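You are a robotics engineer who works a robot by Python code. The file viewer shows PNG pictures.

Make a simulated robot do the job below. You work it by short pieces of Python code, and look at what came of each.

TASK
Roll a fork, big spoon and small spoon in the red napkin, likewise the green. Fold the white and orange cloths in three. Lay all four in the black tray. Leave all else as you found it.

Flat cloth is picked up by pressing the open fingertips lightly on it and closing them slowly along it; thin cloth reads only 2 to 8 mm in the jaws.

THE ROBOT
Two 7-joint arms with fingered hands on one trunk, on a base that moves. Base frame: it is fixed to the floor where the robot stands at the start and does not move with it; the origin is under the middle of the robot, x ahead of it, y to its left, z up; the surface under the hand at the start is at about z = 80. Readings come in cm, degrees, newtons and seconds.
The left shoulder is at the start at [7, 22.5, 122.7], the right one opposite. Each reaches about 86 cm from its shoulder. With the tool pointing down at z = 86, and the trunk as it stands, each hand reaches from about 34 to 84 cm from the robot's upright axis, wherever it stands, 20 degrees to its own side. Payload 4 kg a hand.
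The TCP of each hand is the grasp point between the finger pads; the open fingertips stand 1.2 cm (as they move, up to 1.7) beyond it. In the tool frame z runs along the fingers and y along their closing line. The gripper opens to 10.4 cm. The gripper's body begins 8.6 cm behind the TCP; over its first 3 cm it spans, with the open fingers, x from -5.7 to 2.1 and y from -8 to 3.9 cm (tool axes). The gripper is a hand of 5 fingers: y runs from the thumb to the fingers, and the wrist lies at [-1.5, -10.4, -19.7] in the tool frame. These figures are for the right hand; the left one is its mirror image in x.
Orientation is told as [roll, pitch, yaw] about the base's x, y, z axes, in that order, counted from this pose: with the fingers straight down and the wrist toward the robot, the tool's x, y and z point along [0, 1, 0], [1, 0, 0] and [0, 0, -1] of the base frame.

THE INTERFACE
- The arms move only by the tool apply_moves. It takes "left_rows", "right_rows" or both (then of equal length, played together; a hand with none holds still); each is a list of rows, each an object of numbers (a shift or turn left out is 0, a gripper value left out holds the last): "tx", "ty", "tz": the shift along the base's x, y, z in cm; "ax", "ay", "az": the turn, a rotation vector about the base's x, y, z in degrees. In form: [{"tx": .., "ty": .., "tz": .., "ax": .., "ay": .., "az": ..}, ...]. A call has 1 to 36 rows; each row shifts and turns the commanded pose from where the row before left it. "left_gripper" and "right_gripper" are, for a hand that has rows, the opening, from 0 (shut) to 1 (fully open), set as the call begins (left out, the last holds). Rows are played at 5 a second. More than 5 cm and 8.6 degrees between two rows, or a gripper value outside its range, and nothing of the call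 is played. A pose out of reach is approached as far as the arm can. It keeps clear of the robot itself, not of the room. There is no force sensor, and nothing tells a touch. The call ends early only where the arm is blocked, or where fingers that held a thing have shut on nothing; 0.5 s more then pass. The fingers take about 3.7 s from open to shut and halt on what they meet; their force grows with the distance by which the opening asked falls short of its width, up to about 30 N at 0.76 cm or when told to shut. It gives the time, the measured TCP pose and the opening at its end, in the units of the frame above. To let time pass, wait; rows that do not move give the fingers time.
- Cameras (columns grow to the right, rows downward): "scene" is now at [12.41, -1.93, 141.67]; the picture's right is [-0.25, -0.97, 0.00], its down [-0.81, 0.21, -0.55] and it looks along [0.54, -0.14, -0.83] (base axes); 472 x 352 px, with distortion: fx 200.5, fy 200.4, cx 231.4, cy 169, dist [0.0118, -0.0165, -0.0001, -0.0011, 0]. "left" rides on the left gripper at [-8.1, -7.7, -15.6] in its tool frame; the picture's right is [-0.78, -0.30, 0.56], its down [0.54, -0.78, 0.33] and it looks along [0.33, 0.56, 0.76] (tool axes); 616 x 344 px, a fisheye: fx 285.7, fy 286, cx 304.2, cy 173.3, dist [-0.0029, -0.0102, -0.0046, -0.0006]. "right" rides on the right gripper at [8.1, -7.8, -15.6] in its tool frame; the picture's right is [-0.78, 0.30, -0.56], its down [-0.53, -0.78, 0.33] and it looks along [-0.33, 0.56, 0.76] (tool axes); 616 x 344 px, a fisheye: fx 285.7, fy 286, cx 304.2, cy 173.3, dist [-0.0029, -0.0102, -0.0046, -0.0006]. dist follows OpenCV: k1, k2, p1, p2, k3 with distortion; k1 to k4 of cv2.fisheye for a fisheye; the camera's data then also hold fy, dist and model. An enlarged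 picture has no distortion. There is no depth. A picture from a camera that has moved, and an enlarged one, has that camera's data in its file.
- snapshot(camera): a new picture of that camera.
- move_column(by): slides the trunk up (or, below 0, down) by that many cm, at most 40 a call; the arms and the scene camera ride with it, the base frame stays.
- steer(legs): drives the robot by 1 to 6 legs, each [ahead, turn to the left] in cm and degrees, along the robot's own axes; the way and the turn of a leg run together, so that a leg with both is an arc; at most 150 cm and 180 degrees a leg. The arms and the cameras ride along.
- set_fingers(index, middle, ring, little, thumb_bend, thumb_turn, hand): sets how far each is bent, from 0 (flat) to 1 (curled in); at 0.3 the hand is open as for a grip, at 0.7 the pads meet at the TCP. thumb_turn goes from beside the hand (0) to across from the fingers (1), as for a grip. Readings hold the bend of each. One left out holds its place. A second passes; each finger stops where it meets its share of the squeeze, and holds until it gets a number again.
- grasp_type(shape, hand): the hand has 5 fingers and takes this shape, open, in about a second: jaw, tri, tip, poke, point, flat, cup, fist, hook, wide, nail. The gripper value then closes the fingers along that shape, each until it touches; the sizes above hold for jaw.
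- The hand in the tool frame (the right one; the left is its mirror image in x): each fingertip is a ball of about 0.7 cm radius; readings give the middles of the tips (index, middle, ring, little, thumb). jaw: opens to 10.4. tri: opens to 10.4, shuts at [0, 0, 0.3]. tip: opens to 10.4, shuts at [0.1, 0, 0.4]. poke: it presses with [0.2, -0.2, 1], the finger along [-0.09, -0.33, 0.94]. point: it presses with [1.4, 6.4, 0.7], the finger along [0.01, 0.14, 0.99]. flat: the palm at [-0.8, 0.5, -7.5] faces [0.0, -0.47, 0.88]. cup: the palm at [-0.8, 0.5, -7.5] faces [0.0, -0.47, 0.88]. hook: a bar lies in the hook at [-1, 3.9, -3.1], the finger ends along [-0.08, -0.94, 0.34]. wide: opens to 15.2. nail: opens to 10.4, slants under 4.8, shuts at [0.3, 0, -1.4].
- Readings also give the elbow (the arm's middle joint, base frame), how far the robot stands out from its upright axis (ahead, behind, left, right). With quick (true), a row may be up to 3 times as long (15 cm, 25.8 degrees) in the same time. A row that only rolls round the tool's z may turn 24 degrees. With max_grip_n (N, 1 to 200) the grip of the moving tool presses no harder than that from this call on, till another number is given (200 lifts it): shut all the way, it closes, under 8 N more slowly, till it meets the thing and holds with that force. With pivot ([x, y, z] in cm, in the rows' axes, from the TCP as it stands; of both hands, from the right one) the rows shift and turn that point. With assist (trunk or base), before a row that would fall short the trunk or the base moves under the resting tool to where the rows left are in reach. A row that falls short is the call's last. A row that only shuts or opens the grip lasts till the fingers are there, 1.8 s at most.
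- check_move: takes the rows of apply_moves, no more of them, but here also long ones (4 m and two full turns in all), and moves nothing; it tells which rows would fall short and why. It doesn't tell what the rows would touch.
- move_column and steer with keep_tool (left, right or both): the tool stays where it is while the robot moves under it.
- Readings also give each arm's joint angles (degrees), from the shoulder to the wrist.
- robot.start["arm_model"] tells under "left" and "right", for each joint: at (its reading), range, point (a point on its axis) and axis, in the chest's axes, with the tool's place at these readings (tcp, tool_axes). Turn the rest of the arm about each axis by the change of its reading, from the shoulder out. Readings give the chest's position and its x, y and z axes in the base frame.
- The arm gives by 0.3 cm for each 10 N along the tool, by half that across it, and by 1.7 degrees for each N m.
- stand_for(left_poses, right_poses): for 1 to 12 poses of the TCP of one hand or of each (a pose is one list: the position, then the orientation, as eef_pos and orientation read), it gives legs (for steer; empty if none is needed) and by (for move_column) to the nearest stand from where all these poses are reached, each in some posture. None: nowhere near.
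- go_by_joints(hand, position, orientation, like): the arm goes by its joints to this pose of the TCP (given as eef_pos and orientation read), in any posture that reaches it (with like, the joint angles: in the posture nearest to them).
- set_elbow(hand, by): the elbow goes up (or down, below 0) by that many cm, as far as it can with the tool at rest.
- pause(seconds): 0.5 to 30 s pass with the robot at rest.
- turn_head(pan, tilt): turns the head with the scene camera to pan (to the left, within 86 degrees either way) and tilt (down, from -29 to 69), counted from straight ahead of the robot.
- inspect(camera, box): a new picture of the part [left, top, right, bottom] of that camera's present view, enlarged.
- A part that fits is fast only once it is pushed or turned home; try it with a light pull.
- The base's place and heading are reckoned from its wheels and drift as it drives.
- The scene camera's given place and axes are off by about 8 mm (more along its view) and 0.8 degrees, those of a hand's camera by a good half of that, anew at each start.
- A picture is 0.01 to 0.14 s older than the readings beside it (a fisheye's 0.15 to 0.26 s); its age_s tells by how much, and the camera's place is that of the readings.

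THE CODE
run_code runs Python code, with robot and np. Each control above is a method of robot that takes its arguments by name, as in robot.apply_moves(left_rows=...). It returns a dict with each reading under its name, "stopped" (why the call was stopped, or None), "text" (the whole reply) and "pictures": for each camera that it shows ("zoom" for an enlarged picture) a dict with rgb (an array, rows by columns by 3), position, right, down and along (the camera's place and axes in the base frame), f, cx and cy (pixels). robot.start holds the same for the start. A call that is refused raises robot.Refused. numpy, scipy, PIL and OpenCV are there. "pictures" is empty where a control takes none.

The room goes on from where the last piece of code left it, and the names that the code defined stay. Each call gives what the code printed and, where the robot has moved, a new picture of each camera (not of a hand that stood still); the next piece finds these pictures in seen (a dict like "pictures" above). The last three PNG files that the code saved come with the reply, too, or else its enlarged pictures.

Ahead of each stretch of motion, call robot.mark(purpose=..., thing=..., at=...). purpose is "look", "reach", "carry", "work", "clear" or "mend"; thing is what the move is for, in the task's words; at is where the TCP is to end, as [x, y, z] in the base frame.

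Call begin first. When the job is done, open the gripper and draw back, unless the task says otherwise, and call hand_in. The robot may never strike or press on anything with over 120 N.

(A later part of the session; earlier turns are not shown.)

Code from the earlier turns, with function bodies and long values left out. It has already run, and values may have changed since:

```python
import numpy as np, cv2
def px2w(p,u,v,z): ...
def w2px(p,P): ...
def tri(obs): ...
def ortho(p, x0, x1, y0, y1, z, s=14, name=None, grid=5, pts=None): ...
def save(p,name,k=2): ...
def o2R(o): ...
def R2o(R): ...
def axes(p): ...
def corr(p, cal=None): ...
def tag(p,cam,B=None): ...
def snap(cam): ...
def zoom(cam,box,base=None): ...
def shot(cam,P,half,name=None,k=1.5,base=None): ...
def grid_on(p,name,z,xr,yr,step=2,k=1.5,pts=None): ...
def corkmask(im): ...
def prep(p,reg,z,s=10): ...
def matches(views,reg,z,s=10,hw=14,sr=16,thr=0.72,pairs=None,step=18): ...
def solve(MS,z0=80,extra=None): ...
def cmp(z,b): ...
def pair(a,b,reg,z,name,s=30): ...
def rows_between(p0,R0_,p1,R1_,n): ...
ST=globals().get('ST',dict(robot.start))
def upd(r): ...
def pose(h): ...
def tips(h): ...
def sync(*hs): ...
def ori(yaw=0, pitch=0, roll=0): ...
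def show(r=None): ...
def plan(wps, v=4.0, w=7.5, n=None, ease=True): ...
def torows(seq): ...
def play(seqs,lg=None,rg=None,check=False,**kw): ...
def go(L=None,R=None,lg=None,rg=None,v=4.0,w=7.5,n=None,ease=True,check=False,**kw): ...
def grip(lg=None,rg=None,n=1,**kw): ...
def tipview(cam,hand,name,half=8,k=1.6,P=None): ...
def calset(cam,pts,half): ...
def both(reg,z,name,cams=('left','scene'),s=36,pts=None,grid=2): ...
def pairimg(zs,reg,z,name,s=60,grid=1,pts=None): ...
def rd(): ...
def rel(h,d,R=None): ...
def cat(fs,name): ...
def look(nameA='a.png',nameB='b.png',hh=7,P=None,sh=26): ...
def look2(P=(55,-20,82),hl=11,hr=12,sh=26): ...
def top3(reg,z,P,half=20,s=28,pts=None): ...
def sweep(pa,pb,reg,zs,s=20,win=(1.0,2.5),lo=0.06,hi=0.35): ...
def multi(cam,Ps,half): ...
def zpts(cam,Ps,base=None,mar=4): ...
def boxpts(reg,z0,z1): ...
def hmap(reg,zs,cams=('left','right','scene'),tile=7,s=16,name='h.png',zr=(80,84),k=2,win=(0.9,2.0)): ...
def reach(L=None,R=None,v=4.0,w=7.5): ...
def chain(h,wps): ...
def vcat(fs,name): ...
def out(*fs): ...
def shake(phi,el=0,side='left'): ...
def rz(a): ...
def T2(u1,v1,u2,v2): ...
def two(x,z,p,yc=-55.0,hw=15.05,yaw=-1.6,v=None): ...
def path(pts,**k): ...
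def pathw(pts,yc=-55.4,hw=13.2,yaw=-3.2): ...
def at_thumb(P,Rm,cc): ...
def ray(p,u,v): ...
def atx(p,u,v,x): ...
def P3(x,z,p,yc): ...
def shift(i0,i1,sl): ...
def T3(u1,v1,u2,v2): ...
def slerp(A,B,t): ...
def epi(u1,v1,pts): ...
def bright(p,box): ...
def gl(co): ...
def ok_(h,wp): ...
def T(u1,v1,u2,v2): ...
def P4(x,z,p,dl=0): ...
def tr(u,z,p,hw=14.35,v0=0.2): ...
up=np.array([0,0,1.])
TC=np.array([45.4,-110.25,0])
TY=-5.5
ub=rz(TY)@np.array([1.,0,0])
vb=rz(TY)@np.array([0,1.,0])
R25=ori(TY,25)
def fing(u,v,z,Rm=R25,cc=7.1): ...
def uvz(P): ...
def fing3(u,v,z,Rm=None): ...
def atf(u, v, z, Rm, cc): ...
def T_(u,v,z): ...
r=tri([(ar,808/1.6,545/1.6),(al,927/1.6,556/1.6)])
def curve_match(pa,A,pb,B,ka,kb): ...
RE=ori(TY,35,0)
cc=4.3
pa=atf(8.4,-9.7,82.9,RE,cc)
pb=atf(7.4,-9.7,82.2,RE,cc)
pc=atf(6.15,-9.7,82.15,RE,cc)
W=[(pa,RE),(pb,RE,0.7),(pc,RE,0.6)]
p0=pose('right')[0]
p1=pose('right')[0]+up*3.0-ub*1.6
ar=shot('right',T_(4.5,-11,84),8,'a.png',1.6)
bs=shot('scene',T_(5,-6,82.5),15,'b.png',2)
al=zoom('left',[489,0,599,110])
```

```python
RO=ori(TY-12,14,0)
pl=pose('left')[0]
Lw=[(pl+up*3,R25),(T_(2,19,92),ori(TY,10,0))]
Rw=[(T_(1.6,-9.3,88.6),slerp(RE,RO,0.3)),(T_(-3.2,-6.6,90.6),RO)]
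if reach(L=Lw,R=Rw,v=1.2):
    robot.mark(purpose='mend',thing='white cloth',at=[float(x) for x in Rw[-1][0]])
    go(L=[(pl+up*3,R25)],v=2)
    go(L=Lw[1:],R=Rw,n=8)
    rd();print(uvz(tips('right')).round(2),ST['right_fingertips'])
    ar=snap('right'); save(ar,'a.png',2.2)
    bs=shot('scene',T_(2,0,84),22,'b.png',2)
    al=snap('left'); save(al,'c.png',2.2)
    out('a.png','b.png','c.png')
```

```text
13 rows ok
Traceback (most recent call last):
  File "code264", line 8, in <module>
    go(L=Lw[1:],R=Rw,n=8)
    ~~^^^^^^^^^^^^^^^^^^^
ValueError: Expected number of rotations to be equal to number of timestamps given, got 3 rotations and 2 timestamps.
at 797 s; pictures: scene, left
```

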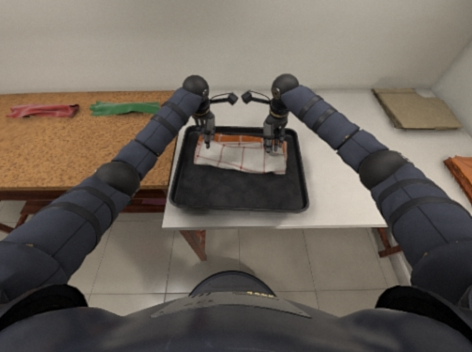

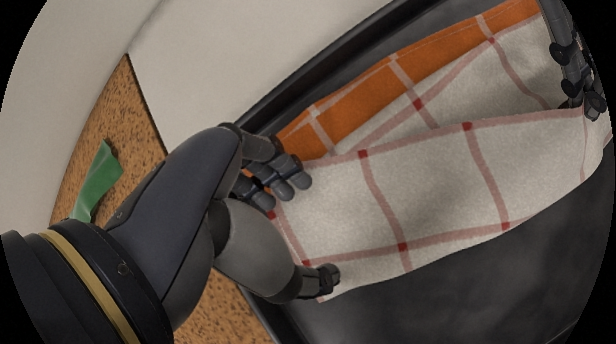

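```python
Lw=[(T_(5,15.5,89.5),ori(TY,20,0)),(T_(2,20,92),ori(TY,10,0))]
go(L=Lw,R=Rw,n=8)
rd();print(uvz(tips('right')).round(2),ST['right_fingertips'])
ar=snap('right'); save(ar,'a.png',2.2)
bs=shot('scene',T_(2,0,84),22,'b.png',2)
al=snap('left'); save(al,'c.png',2.2)
out('a.png','b.png','c.png')
```

```text
[[ -3.    -5.92  90.11]
 [ -3.73  -7.57  90.16]
 [ -3.92  -9.27  90.47]
 [ -3.67 -10.9   91.66]
 [ -3.89  -6.33  90.4 ]] [[0.7, 0.24, 0.4], [-1.07, -0.14, 0.43], [-2.77, -0.06, 0.09], [-4.31, 0.22, -1.21], [0.11, -0.6, 0.3]]
at 799 s; pictures: scene, right, left, o0.png, o1.png, o2.png
```

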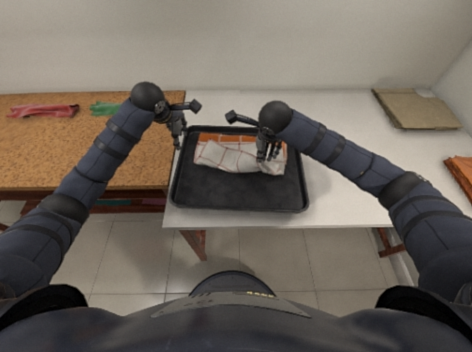

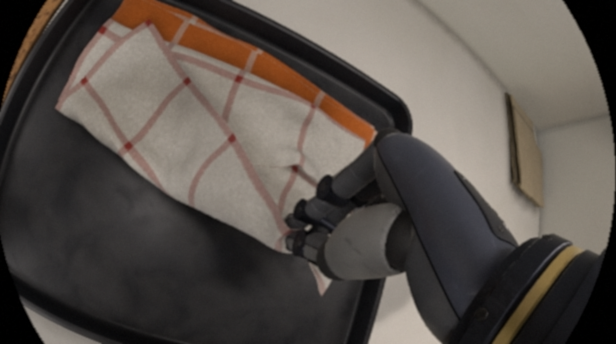

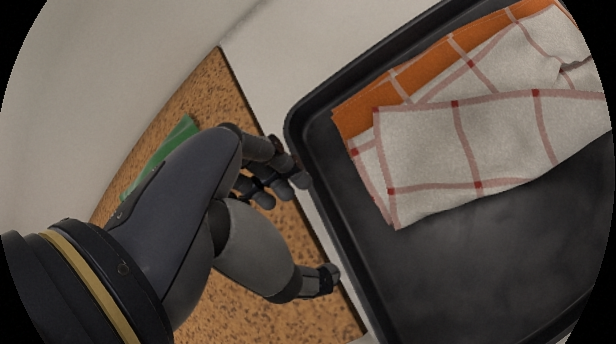

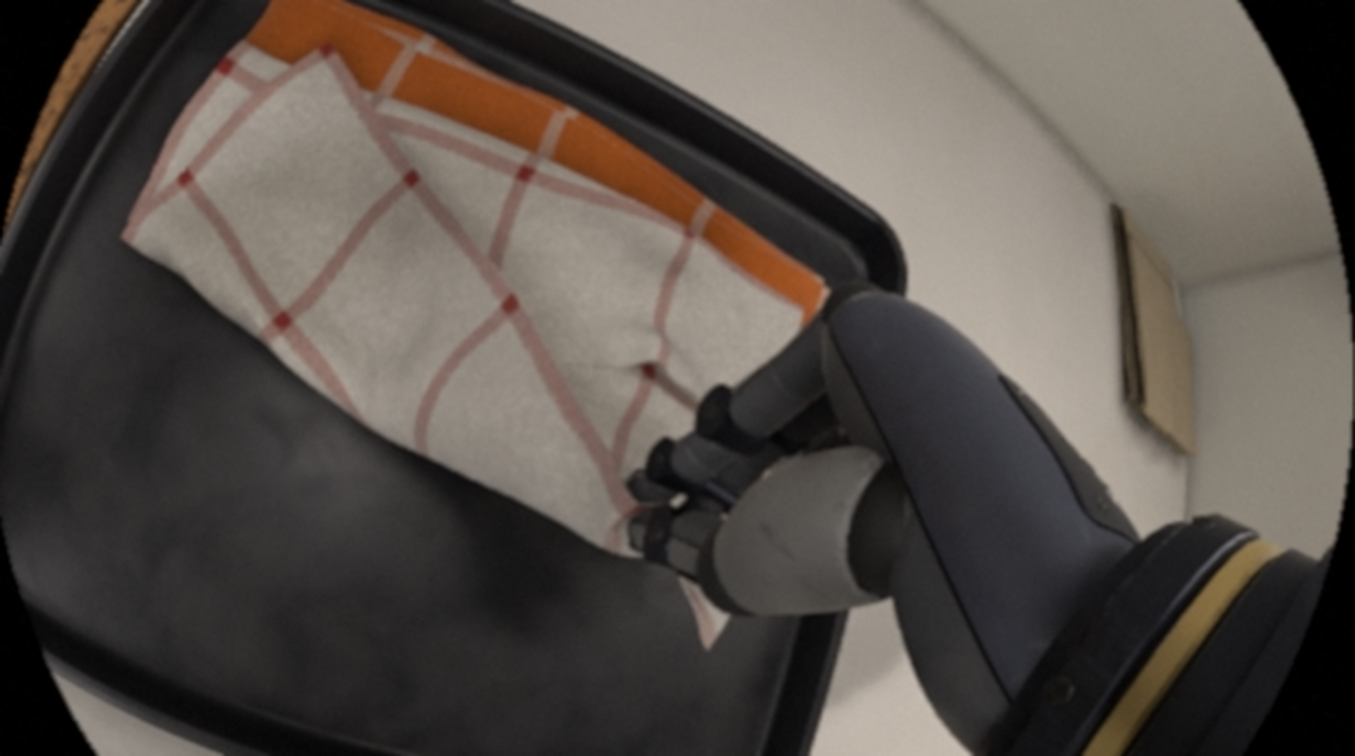

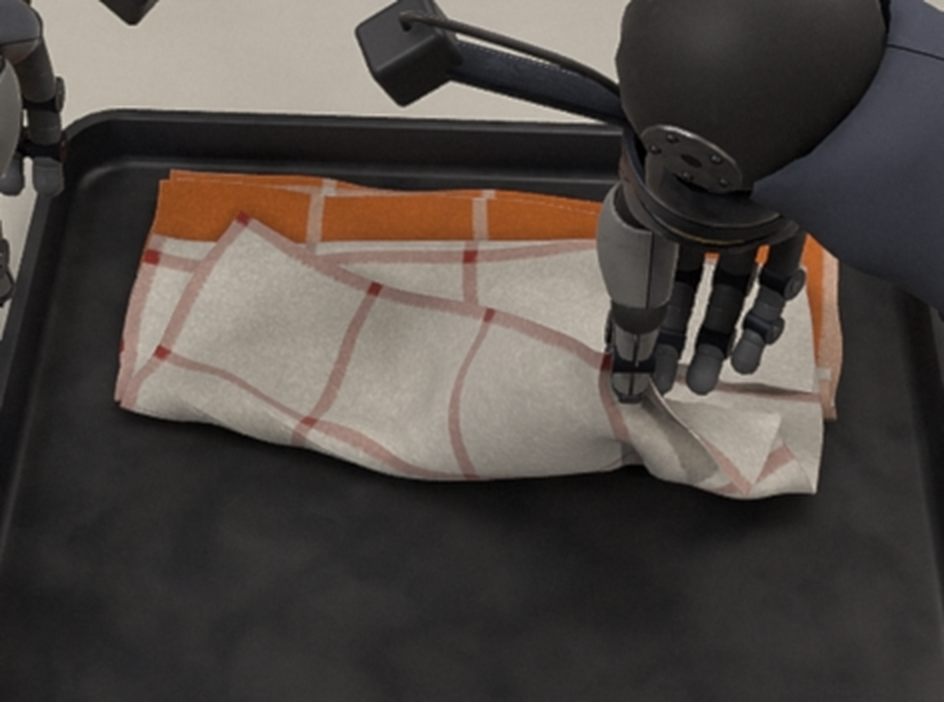

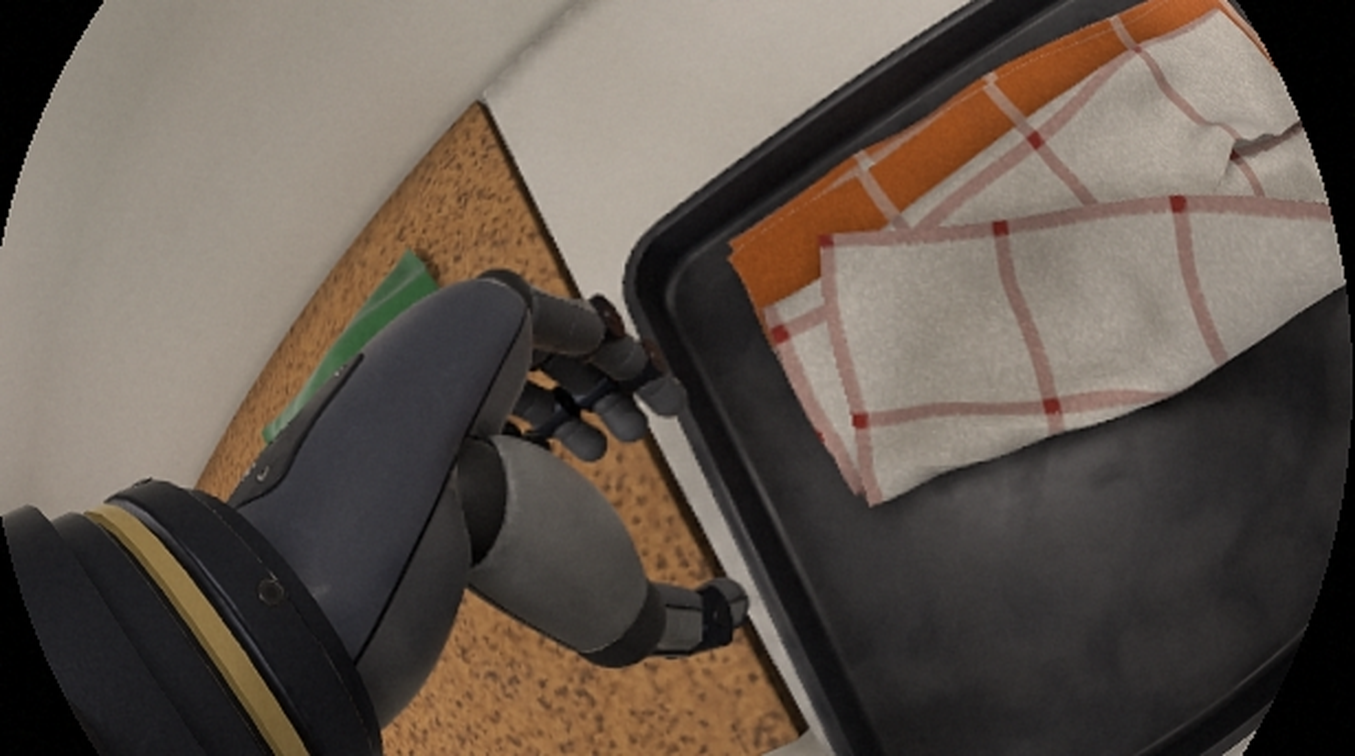

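```python
for nm,(r_,s_,l_) in {'corner':((326,49),(243,217),(826,240)),'e1':((411,177),(375,289),(1000,228)),'e2':((511,304),(488,315),(1178,204)),'s0':((185,178),(161,353),(861,421)),'s1':((283,322),(308,424),(1051,406)),'far0':((226,65),(151,257),(780,334)),'far2':((526,173),(470,256),(1036,141))}.items():
    r=tri([(ar,r_[0]/2.2,r_[1]/2.2),(bs,s_[0]/2,s_[1]/2),(al,l_[0]/2.2,l_[1]/2.2)]);print(nm,r[1], uvz(r[0]).round(2))
a2=shot('right',T_(3,-11,82),7,'a.png',1.6)
b2=shot('scene',T_(0,-11,83),9,'b.png',2)
c2=zoom('left',[510,0,616,106]); save(c2,'c.png',1.6)
out('a.png','b.png','c.png')
```

```text
corner [0.03 0.04 0.01] [11.76 12.05 82.03]
e1 [0.07 0.04 0.03] [ 7.04  5.01 82.37]
e2 [0.05 0.04 0.03] [ 1.96 -0.54 86.94]
s0 [0.04 0.05 0.04] [ 3.6  15.32 81.03]
s1 [0.03 0.07 0.06] [-0.66  7.68 81.56]
far0 [0.04 0.05 0.05] [ 9.27 16.52 81.58]
far2 [0.06 0.01 0.06] [ 9.85  0.35 81.78]
at 799 s; pictures: o0.png, o1.png, o2.png
```

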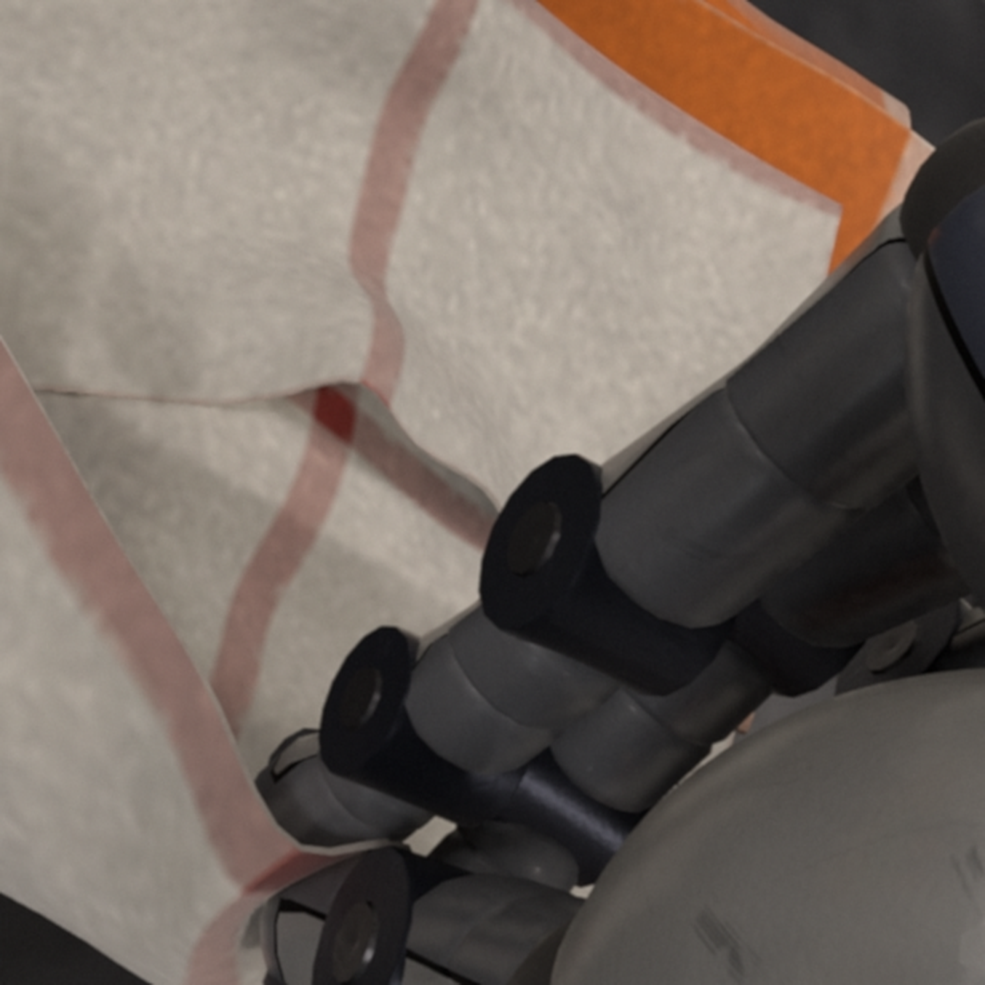

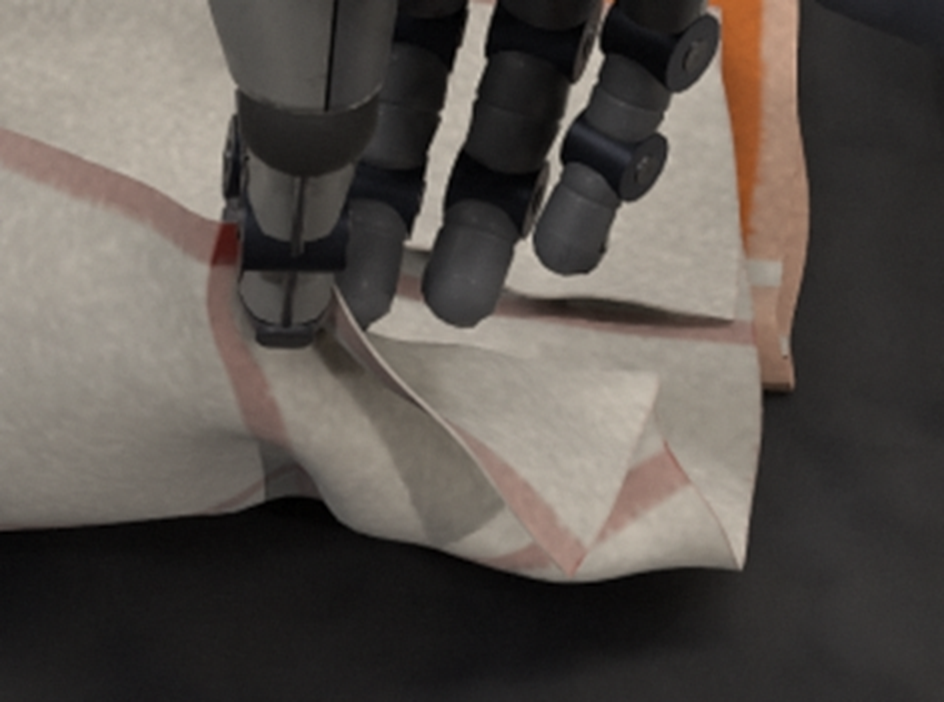

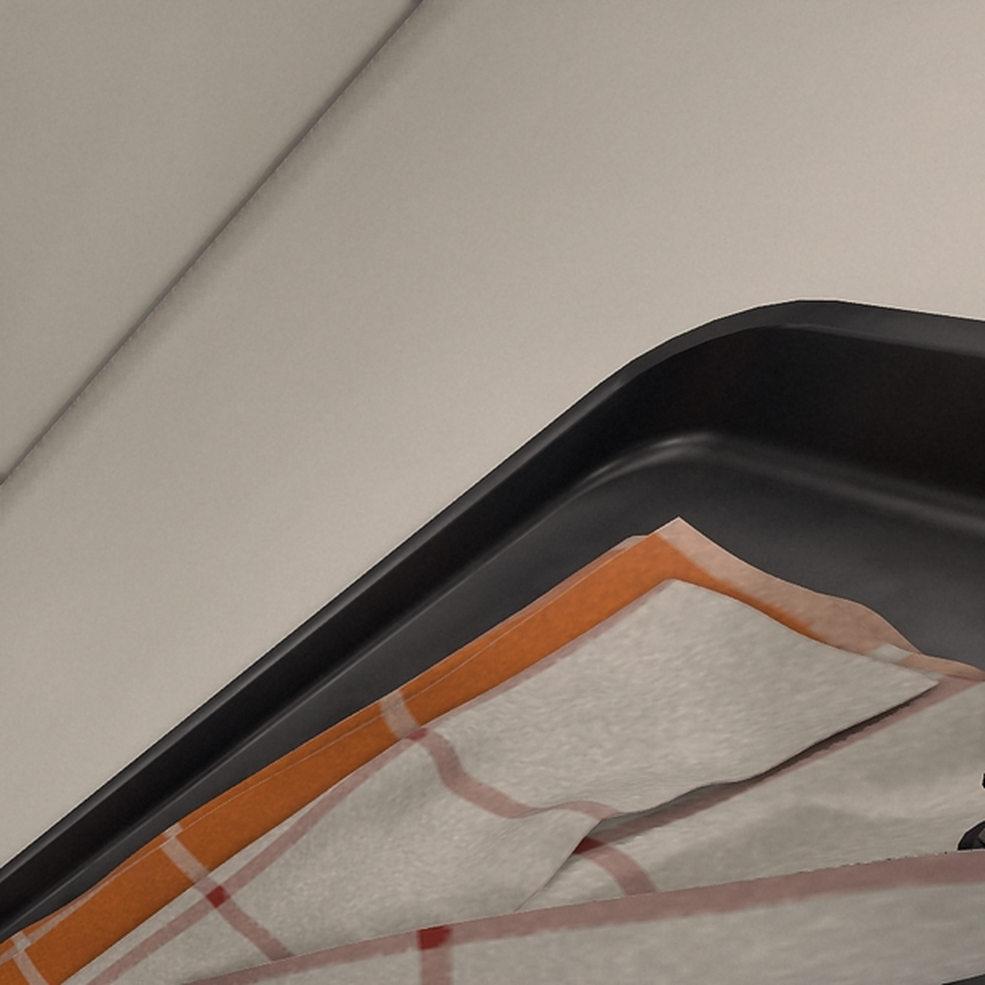

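```python
Rw=[(T_(1.5,-10.5,90.8),ori(TY+6,20,-5)),(T_(7.0,-11.8,88.6),ori(TY+20,28,-8)),(T_(10.0,-11.2,86.3),ori(TY+20,30,-8))]
if reach(R=Rw,v=1.6):
    robot.mark(purpose='mend',thing='white cloth',at=[float(x) for x in T_(10.2,-9.5,83)])
    go(R=Rw,v=1.6)
    rd();print(uvz(tips('right')).round(2),ST['right_fingertips'])
    ar=snap('right'); save(ar,'a.png',2.2)
    bs=shot('scene',T_(4,0,83),22,'b.png',2)
    al=snap('left'); save(al,'c.png',2.2)
    out('a.png','b.png','c.png')
```

```text
12 rows ok
[[  9.7  -10.57  85.69]
 [ 10.04 -12.29  86.06]
 [ 10.93 -13.71  86.51]
 [ 12.32 -14.65  87.67]
 [  9.27 -11.37  86.24]] [[0.68, 0.28, 0.39], [-1.07, -0.14, 0.43], [-2.77, -0.06, 0.09], [-4.31, 0.22, -1.21], [0.06, -0.58, 0.33]]
at 803 s; pictures: scene, right, o0.png, o1.png, o2.png
```

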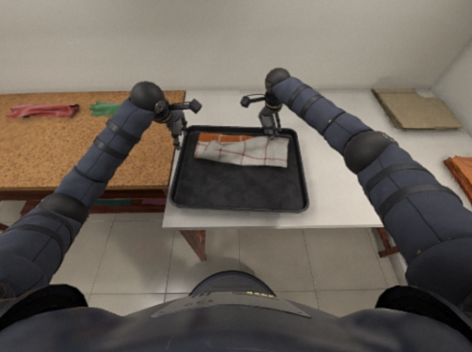

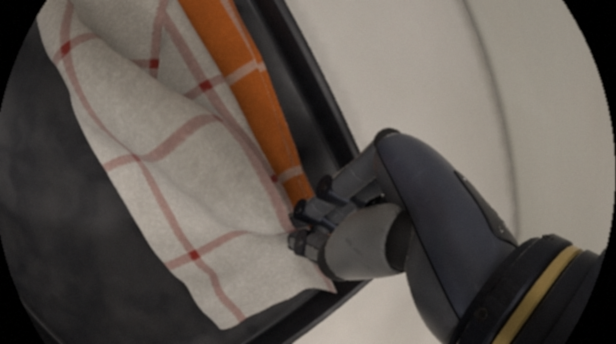

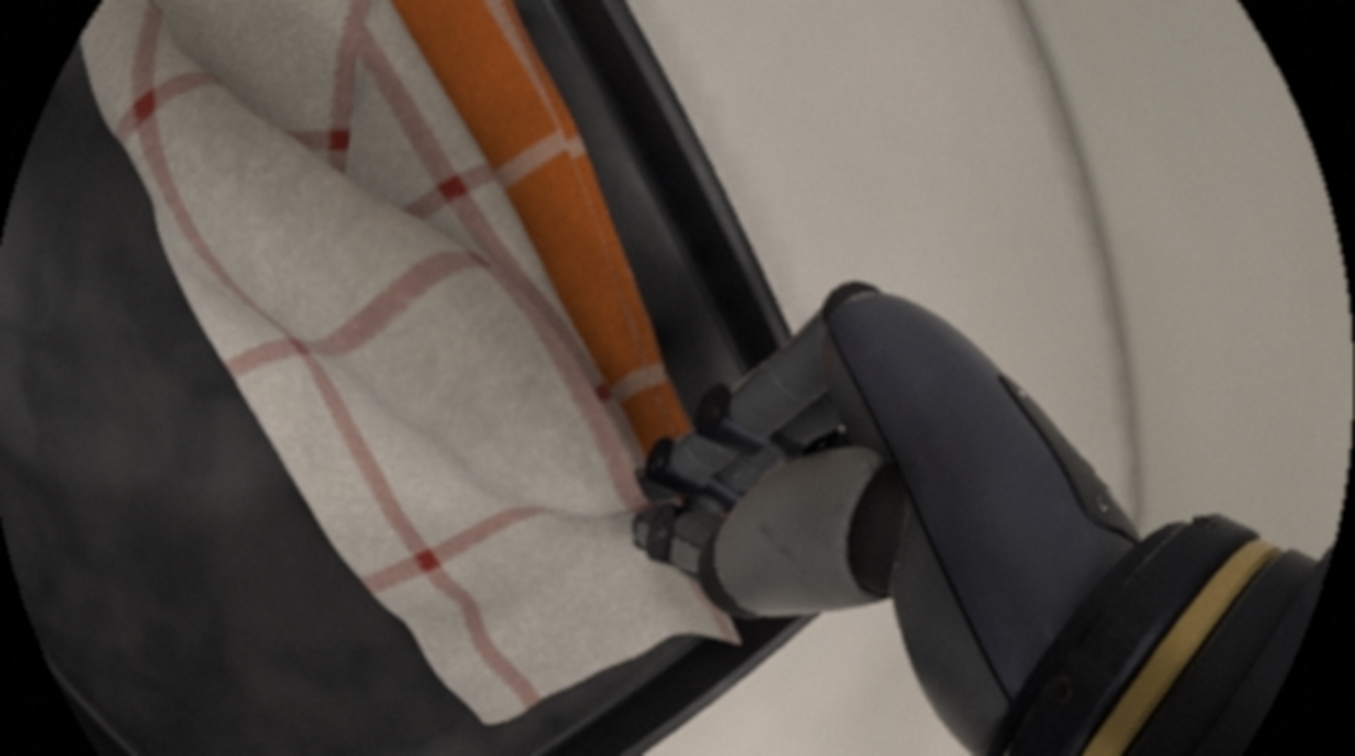

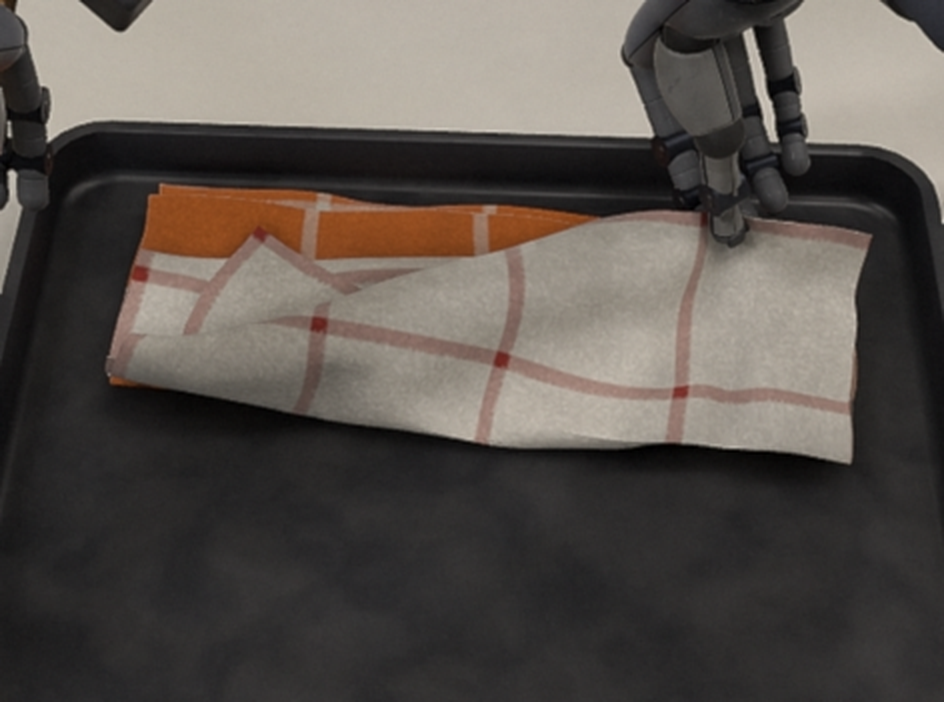

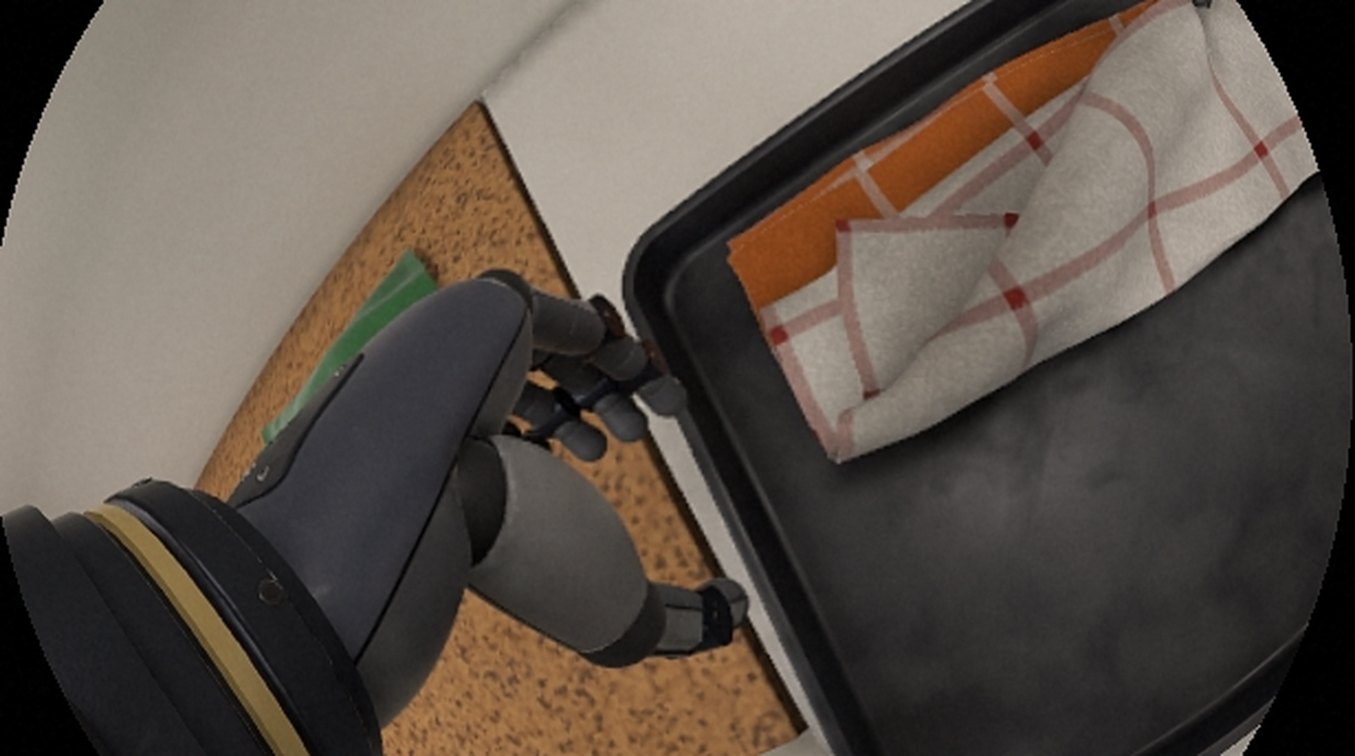

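```python
RA=ori(TY+2,30,4)
RLl=ori(TY,20,-7)
Rw=[(T_(10.2,-10.2,84.2),ori(TY+8,30,0)),(T_(10.1,-9.6,82.9),RA,0.8)]
Lw=[(T_(5,17,88.5),ori(TY,16,-3)),(atf(9.3,12.5,85.0,RLl,7.1),RLl)]
if reach(L=Lw,R=Rw,v=2):
    go(L=Lw,R=Rw,v=2)
    rd();print(uvz(tips('right')).round(2),uvz(tips('left')).round(2))
    ar=snap('right'); save(ar,'a.png',2.2)
    bs=shot('scene',T_(4,0,83),22,'b.png',2)
    al=snap('left'); save(al,'c.png',2.2)
    out('a.png','b.png','c.png')
```

```text
7 rows ok
[[ 10.14  -8.8   82.33]
 [  9.76 -10.63  82.42]
 [  9.99 -12.35  82.57]
 [ 10.88 -13.95  83.45]
 [  9.43  -9.53  82.8 ]] [[ 9.44 11.74 85.05]
 [ 9.34 13.47 84.97]
 [ 9.44 15.18 85.  ]
 [10.09 16.78 85.84]
 [ 2.64 12.47 87.61]]
at 805 s; pictures: scene, right, left, o0.png, o1.png, o2.png
```

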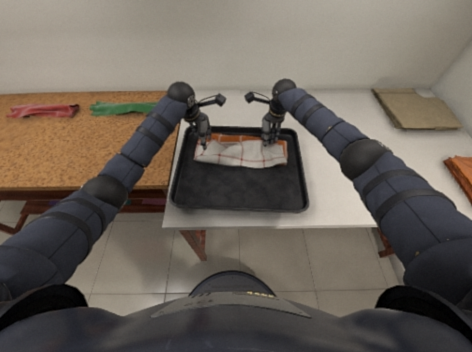

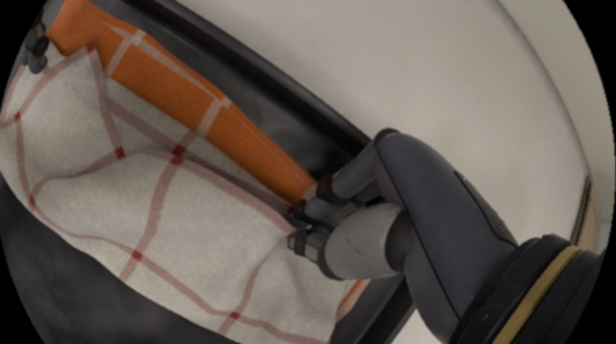

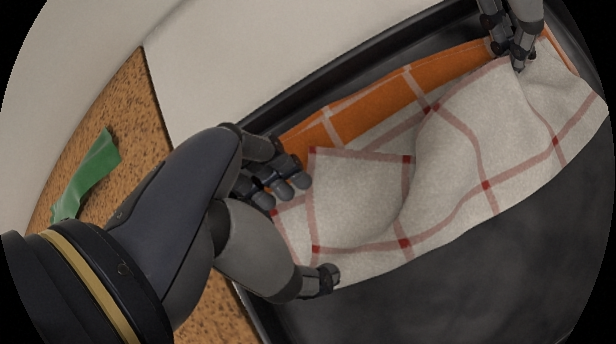

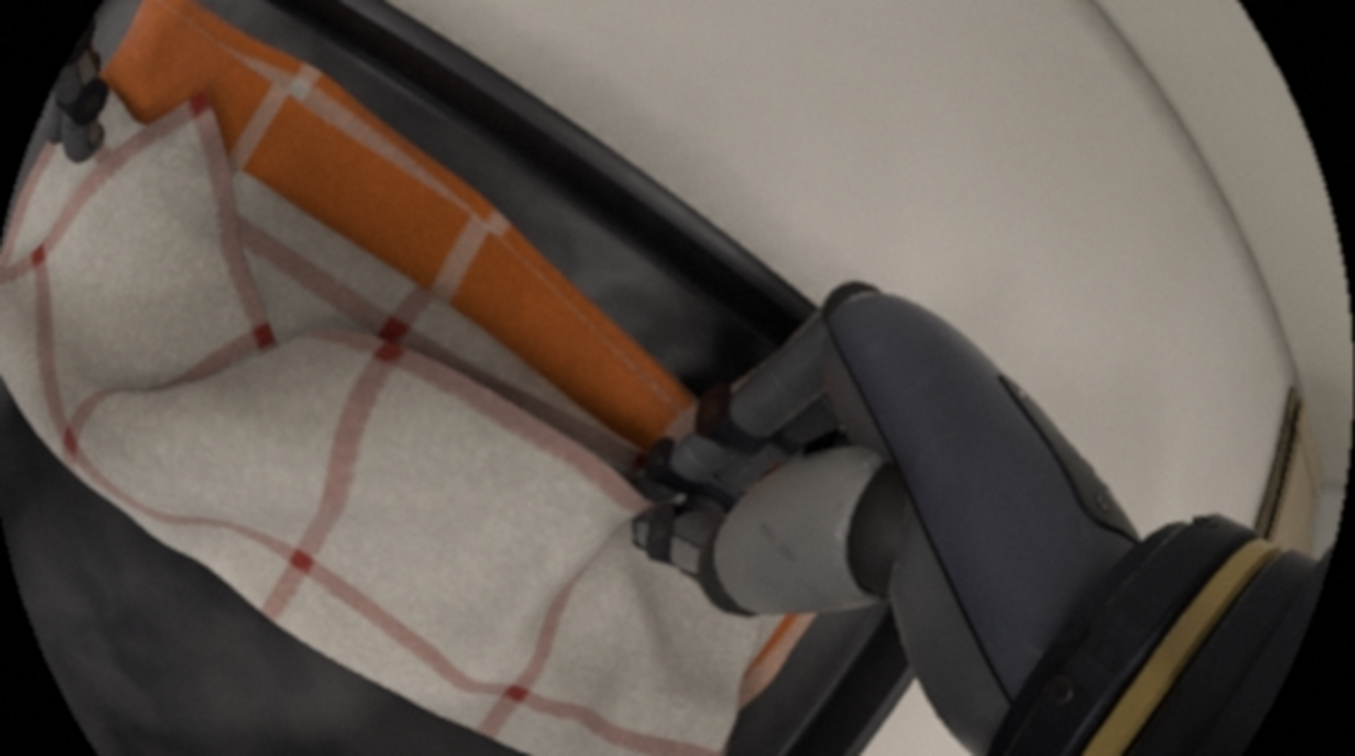

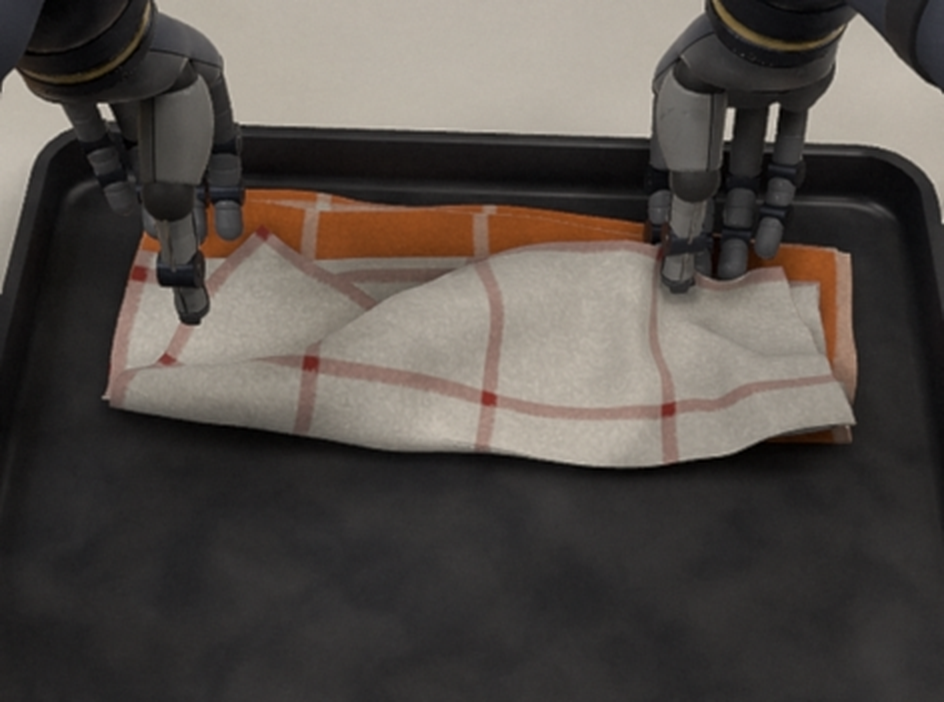

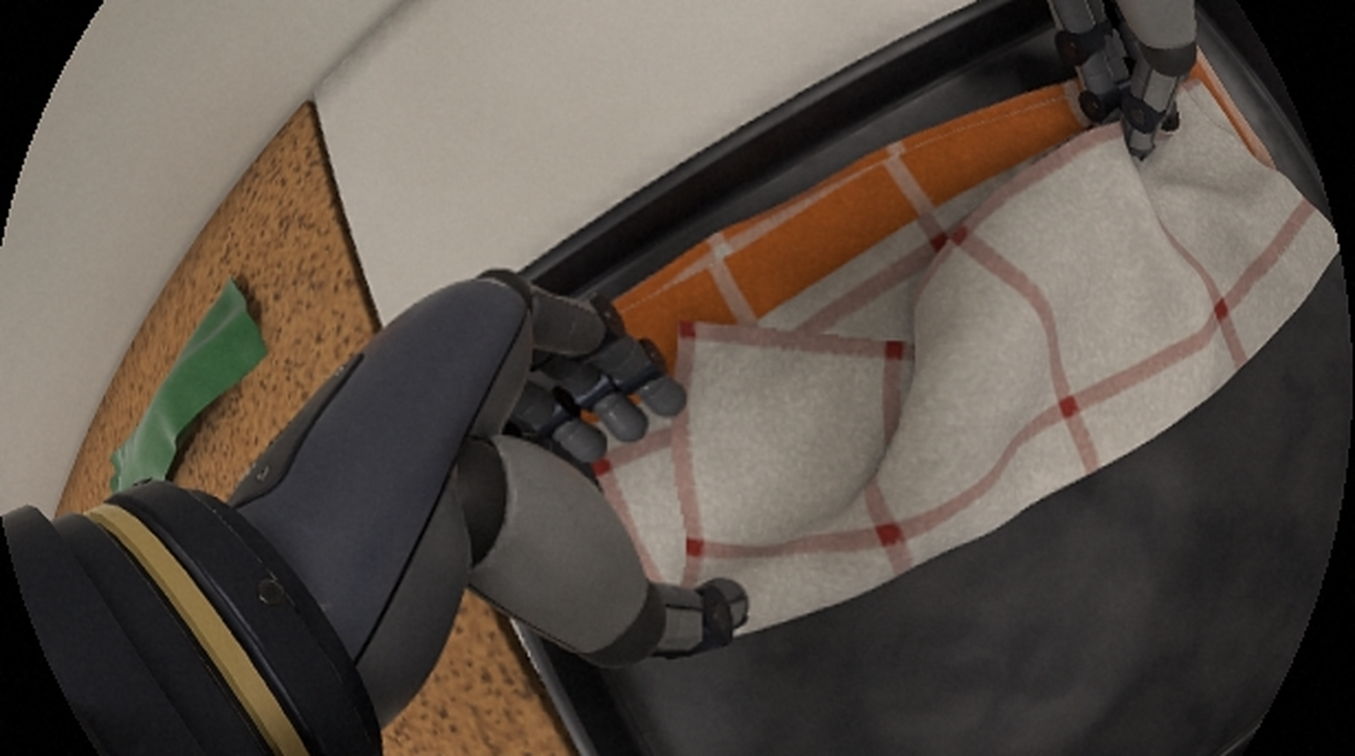

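```python
for nm,(r_,s_,l_) in {'corner':((199,102),(264,233),(687,329)),'e1':((263,336),None,(894,350)),'e2':((388,349),None,(958,234)),'s0':((38,257),(167,359),(694,548)),'s1':((70,441),(310,363),(888,534)),'s2':((302,560),(489,398),(1068,406))}.items():
    obs=[(ar,r_[0]/2.2,r_[1]/2.2),(al,l_[0]/2.2,l_[1]/2.2)]+([(bs,s_[0]/2,s_[1]/2)] if s_ else [])
    r=tri(obs);print(nm,r[1], uvz(r[0]).round(2))
reg=(42,62,-112,-91)
H,Cq=hmap(reg,np.arange(80.0,86.01,0.15),name='h.png',zr=(80,85),k=2)
out('h.png')
```

```text
corner [0.06 0.04 0.08] [12.37 10.79 81.48]
e1 [0.01 0.01] [ 7.5   4.07 80.9 ]
e2 [0.01 0.01] [ 9.670e+00 -6.000e-02  8.308e+01]
s0 [0.06 0.09 0.04] [ 4.41 14.68 81.13]
s1 [0.01 0.04 0.04] [ 1.86  7.45 84.52]
s2 [0.01 0.03 0.02] [ 2.22 -0.72 81.83]
at 805 s; pictures: h.png, o0.png
```

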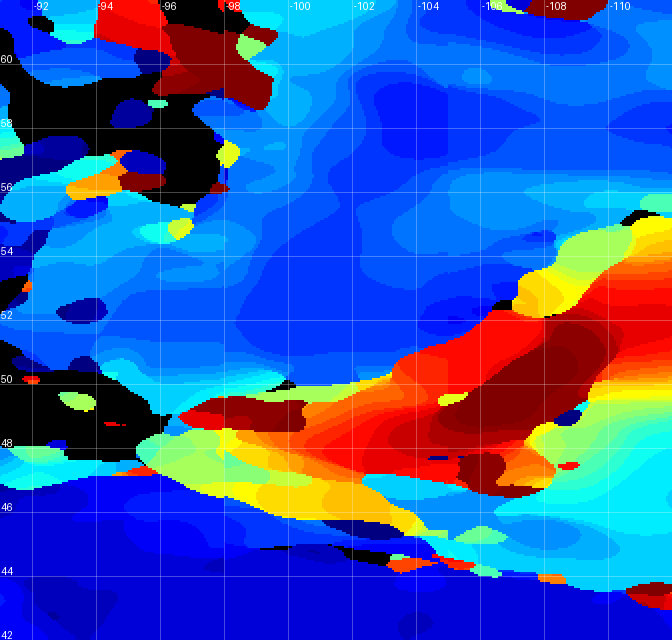

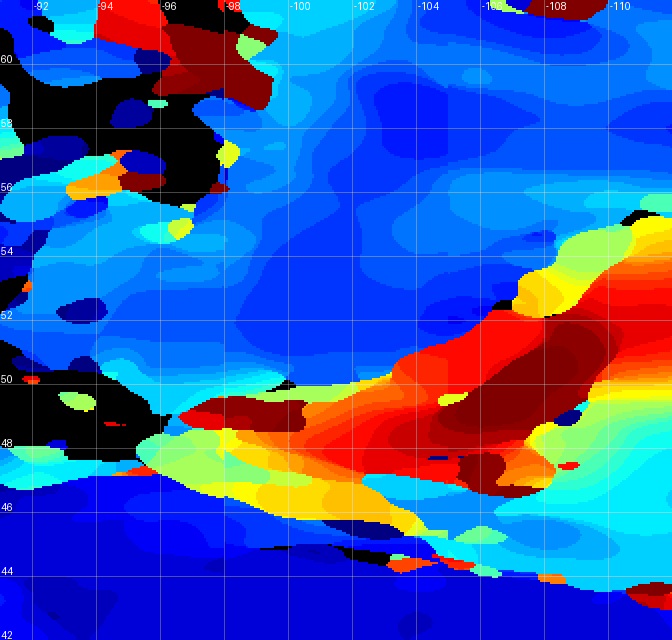

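```python
def atl(u,v,z,Rm,cc=4.1): # left hand: middle fingertip at u,v,z
    return TC+u*ub+v*vb+z*up-Rm@np.array([1.06,cc/2,0.4])
Ra=ori(TY-33,22,-6);Rb=ori(TY-2,22,-6)
Lw=[(atl(9.4,9.6,83.0,Ra),Ra),(atl(9.4,9.5,81.45,Ra),Ra,0.7)]
pr_=T_(10.1,-9.6,81.9)
Rw=[(T_(10.1,-9.6,82.3),RA),(pr_,RA)]
if reach(L=Lw+[(atl(8.7,14.1,81.45,Rb),Rb)],R=Rw+[(pr_,RA)],v=2):
    robot.mark(purpose='mend',thing='white cloth',at=[float(x) for x in atl(8.7,14.1,81.45,Rb)])
    go(L=Lw,R=Rw,lg=0.25,v=2)
    print(uvz(tips('right')).round(2),uvz(tips('left')).round(2))
    Rm_=slerp(Ra,Rb,0.5)
    go(L=[(atl(9.05,11.9,81.45,Rm_),Rm_)],v=0.7,w=5)
    rd()
    ar=snap('right'); save(ar,'a.png',2.2)
    bs=shot('scene',T_(4,0,83),22,'b.png',2)
    al=snap('left'); save(al,'c.png',2.2)
    out('a.png','b.png','c.png')
```

```text
12 rows ok
[[ 10.16  -8.84  81.44]
 [  9.78 -10.68  81.53]
 [ 10.02 -12.4   81.68]
 [ 10.91 -14.    82.56]
 [  9.45  -9.57  81.91]] [[ 8.56  8.04 81.58]
 [ 9.36  9.5  81.45]
 [10.44 10.86 81.54]
 [11.9  11.9  82.51]
 [ 5.68 10.62 83.18]]
at 808 s; pictures: scene, right, left, o0.png, o1.png, o2.png
```

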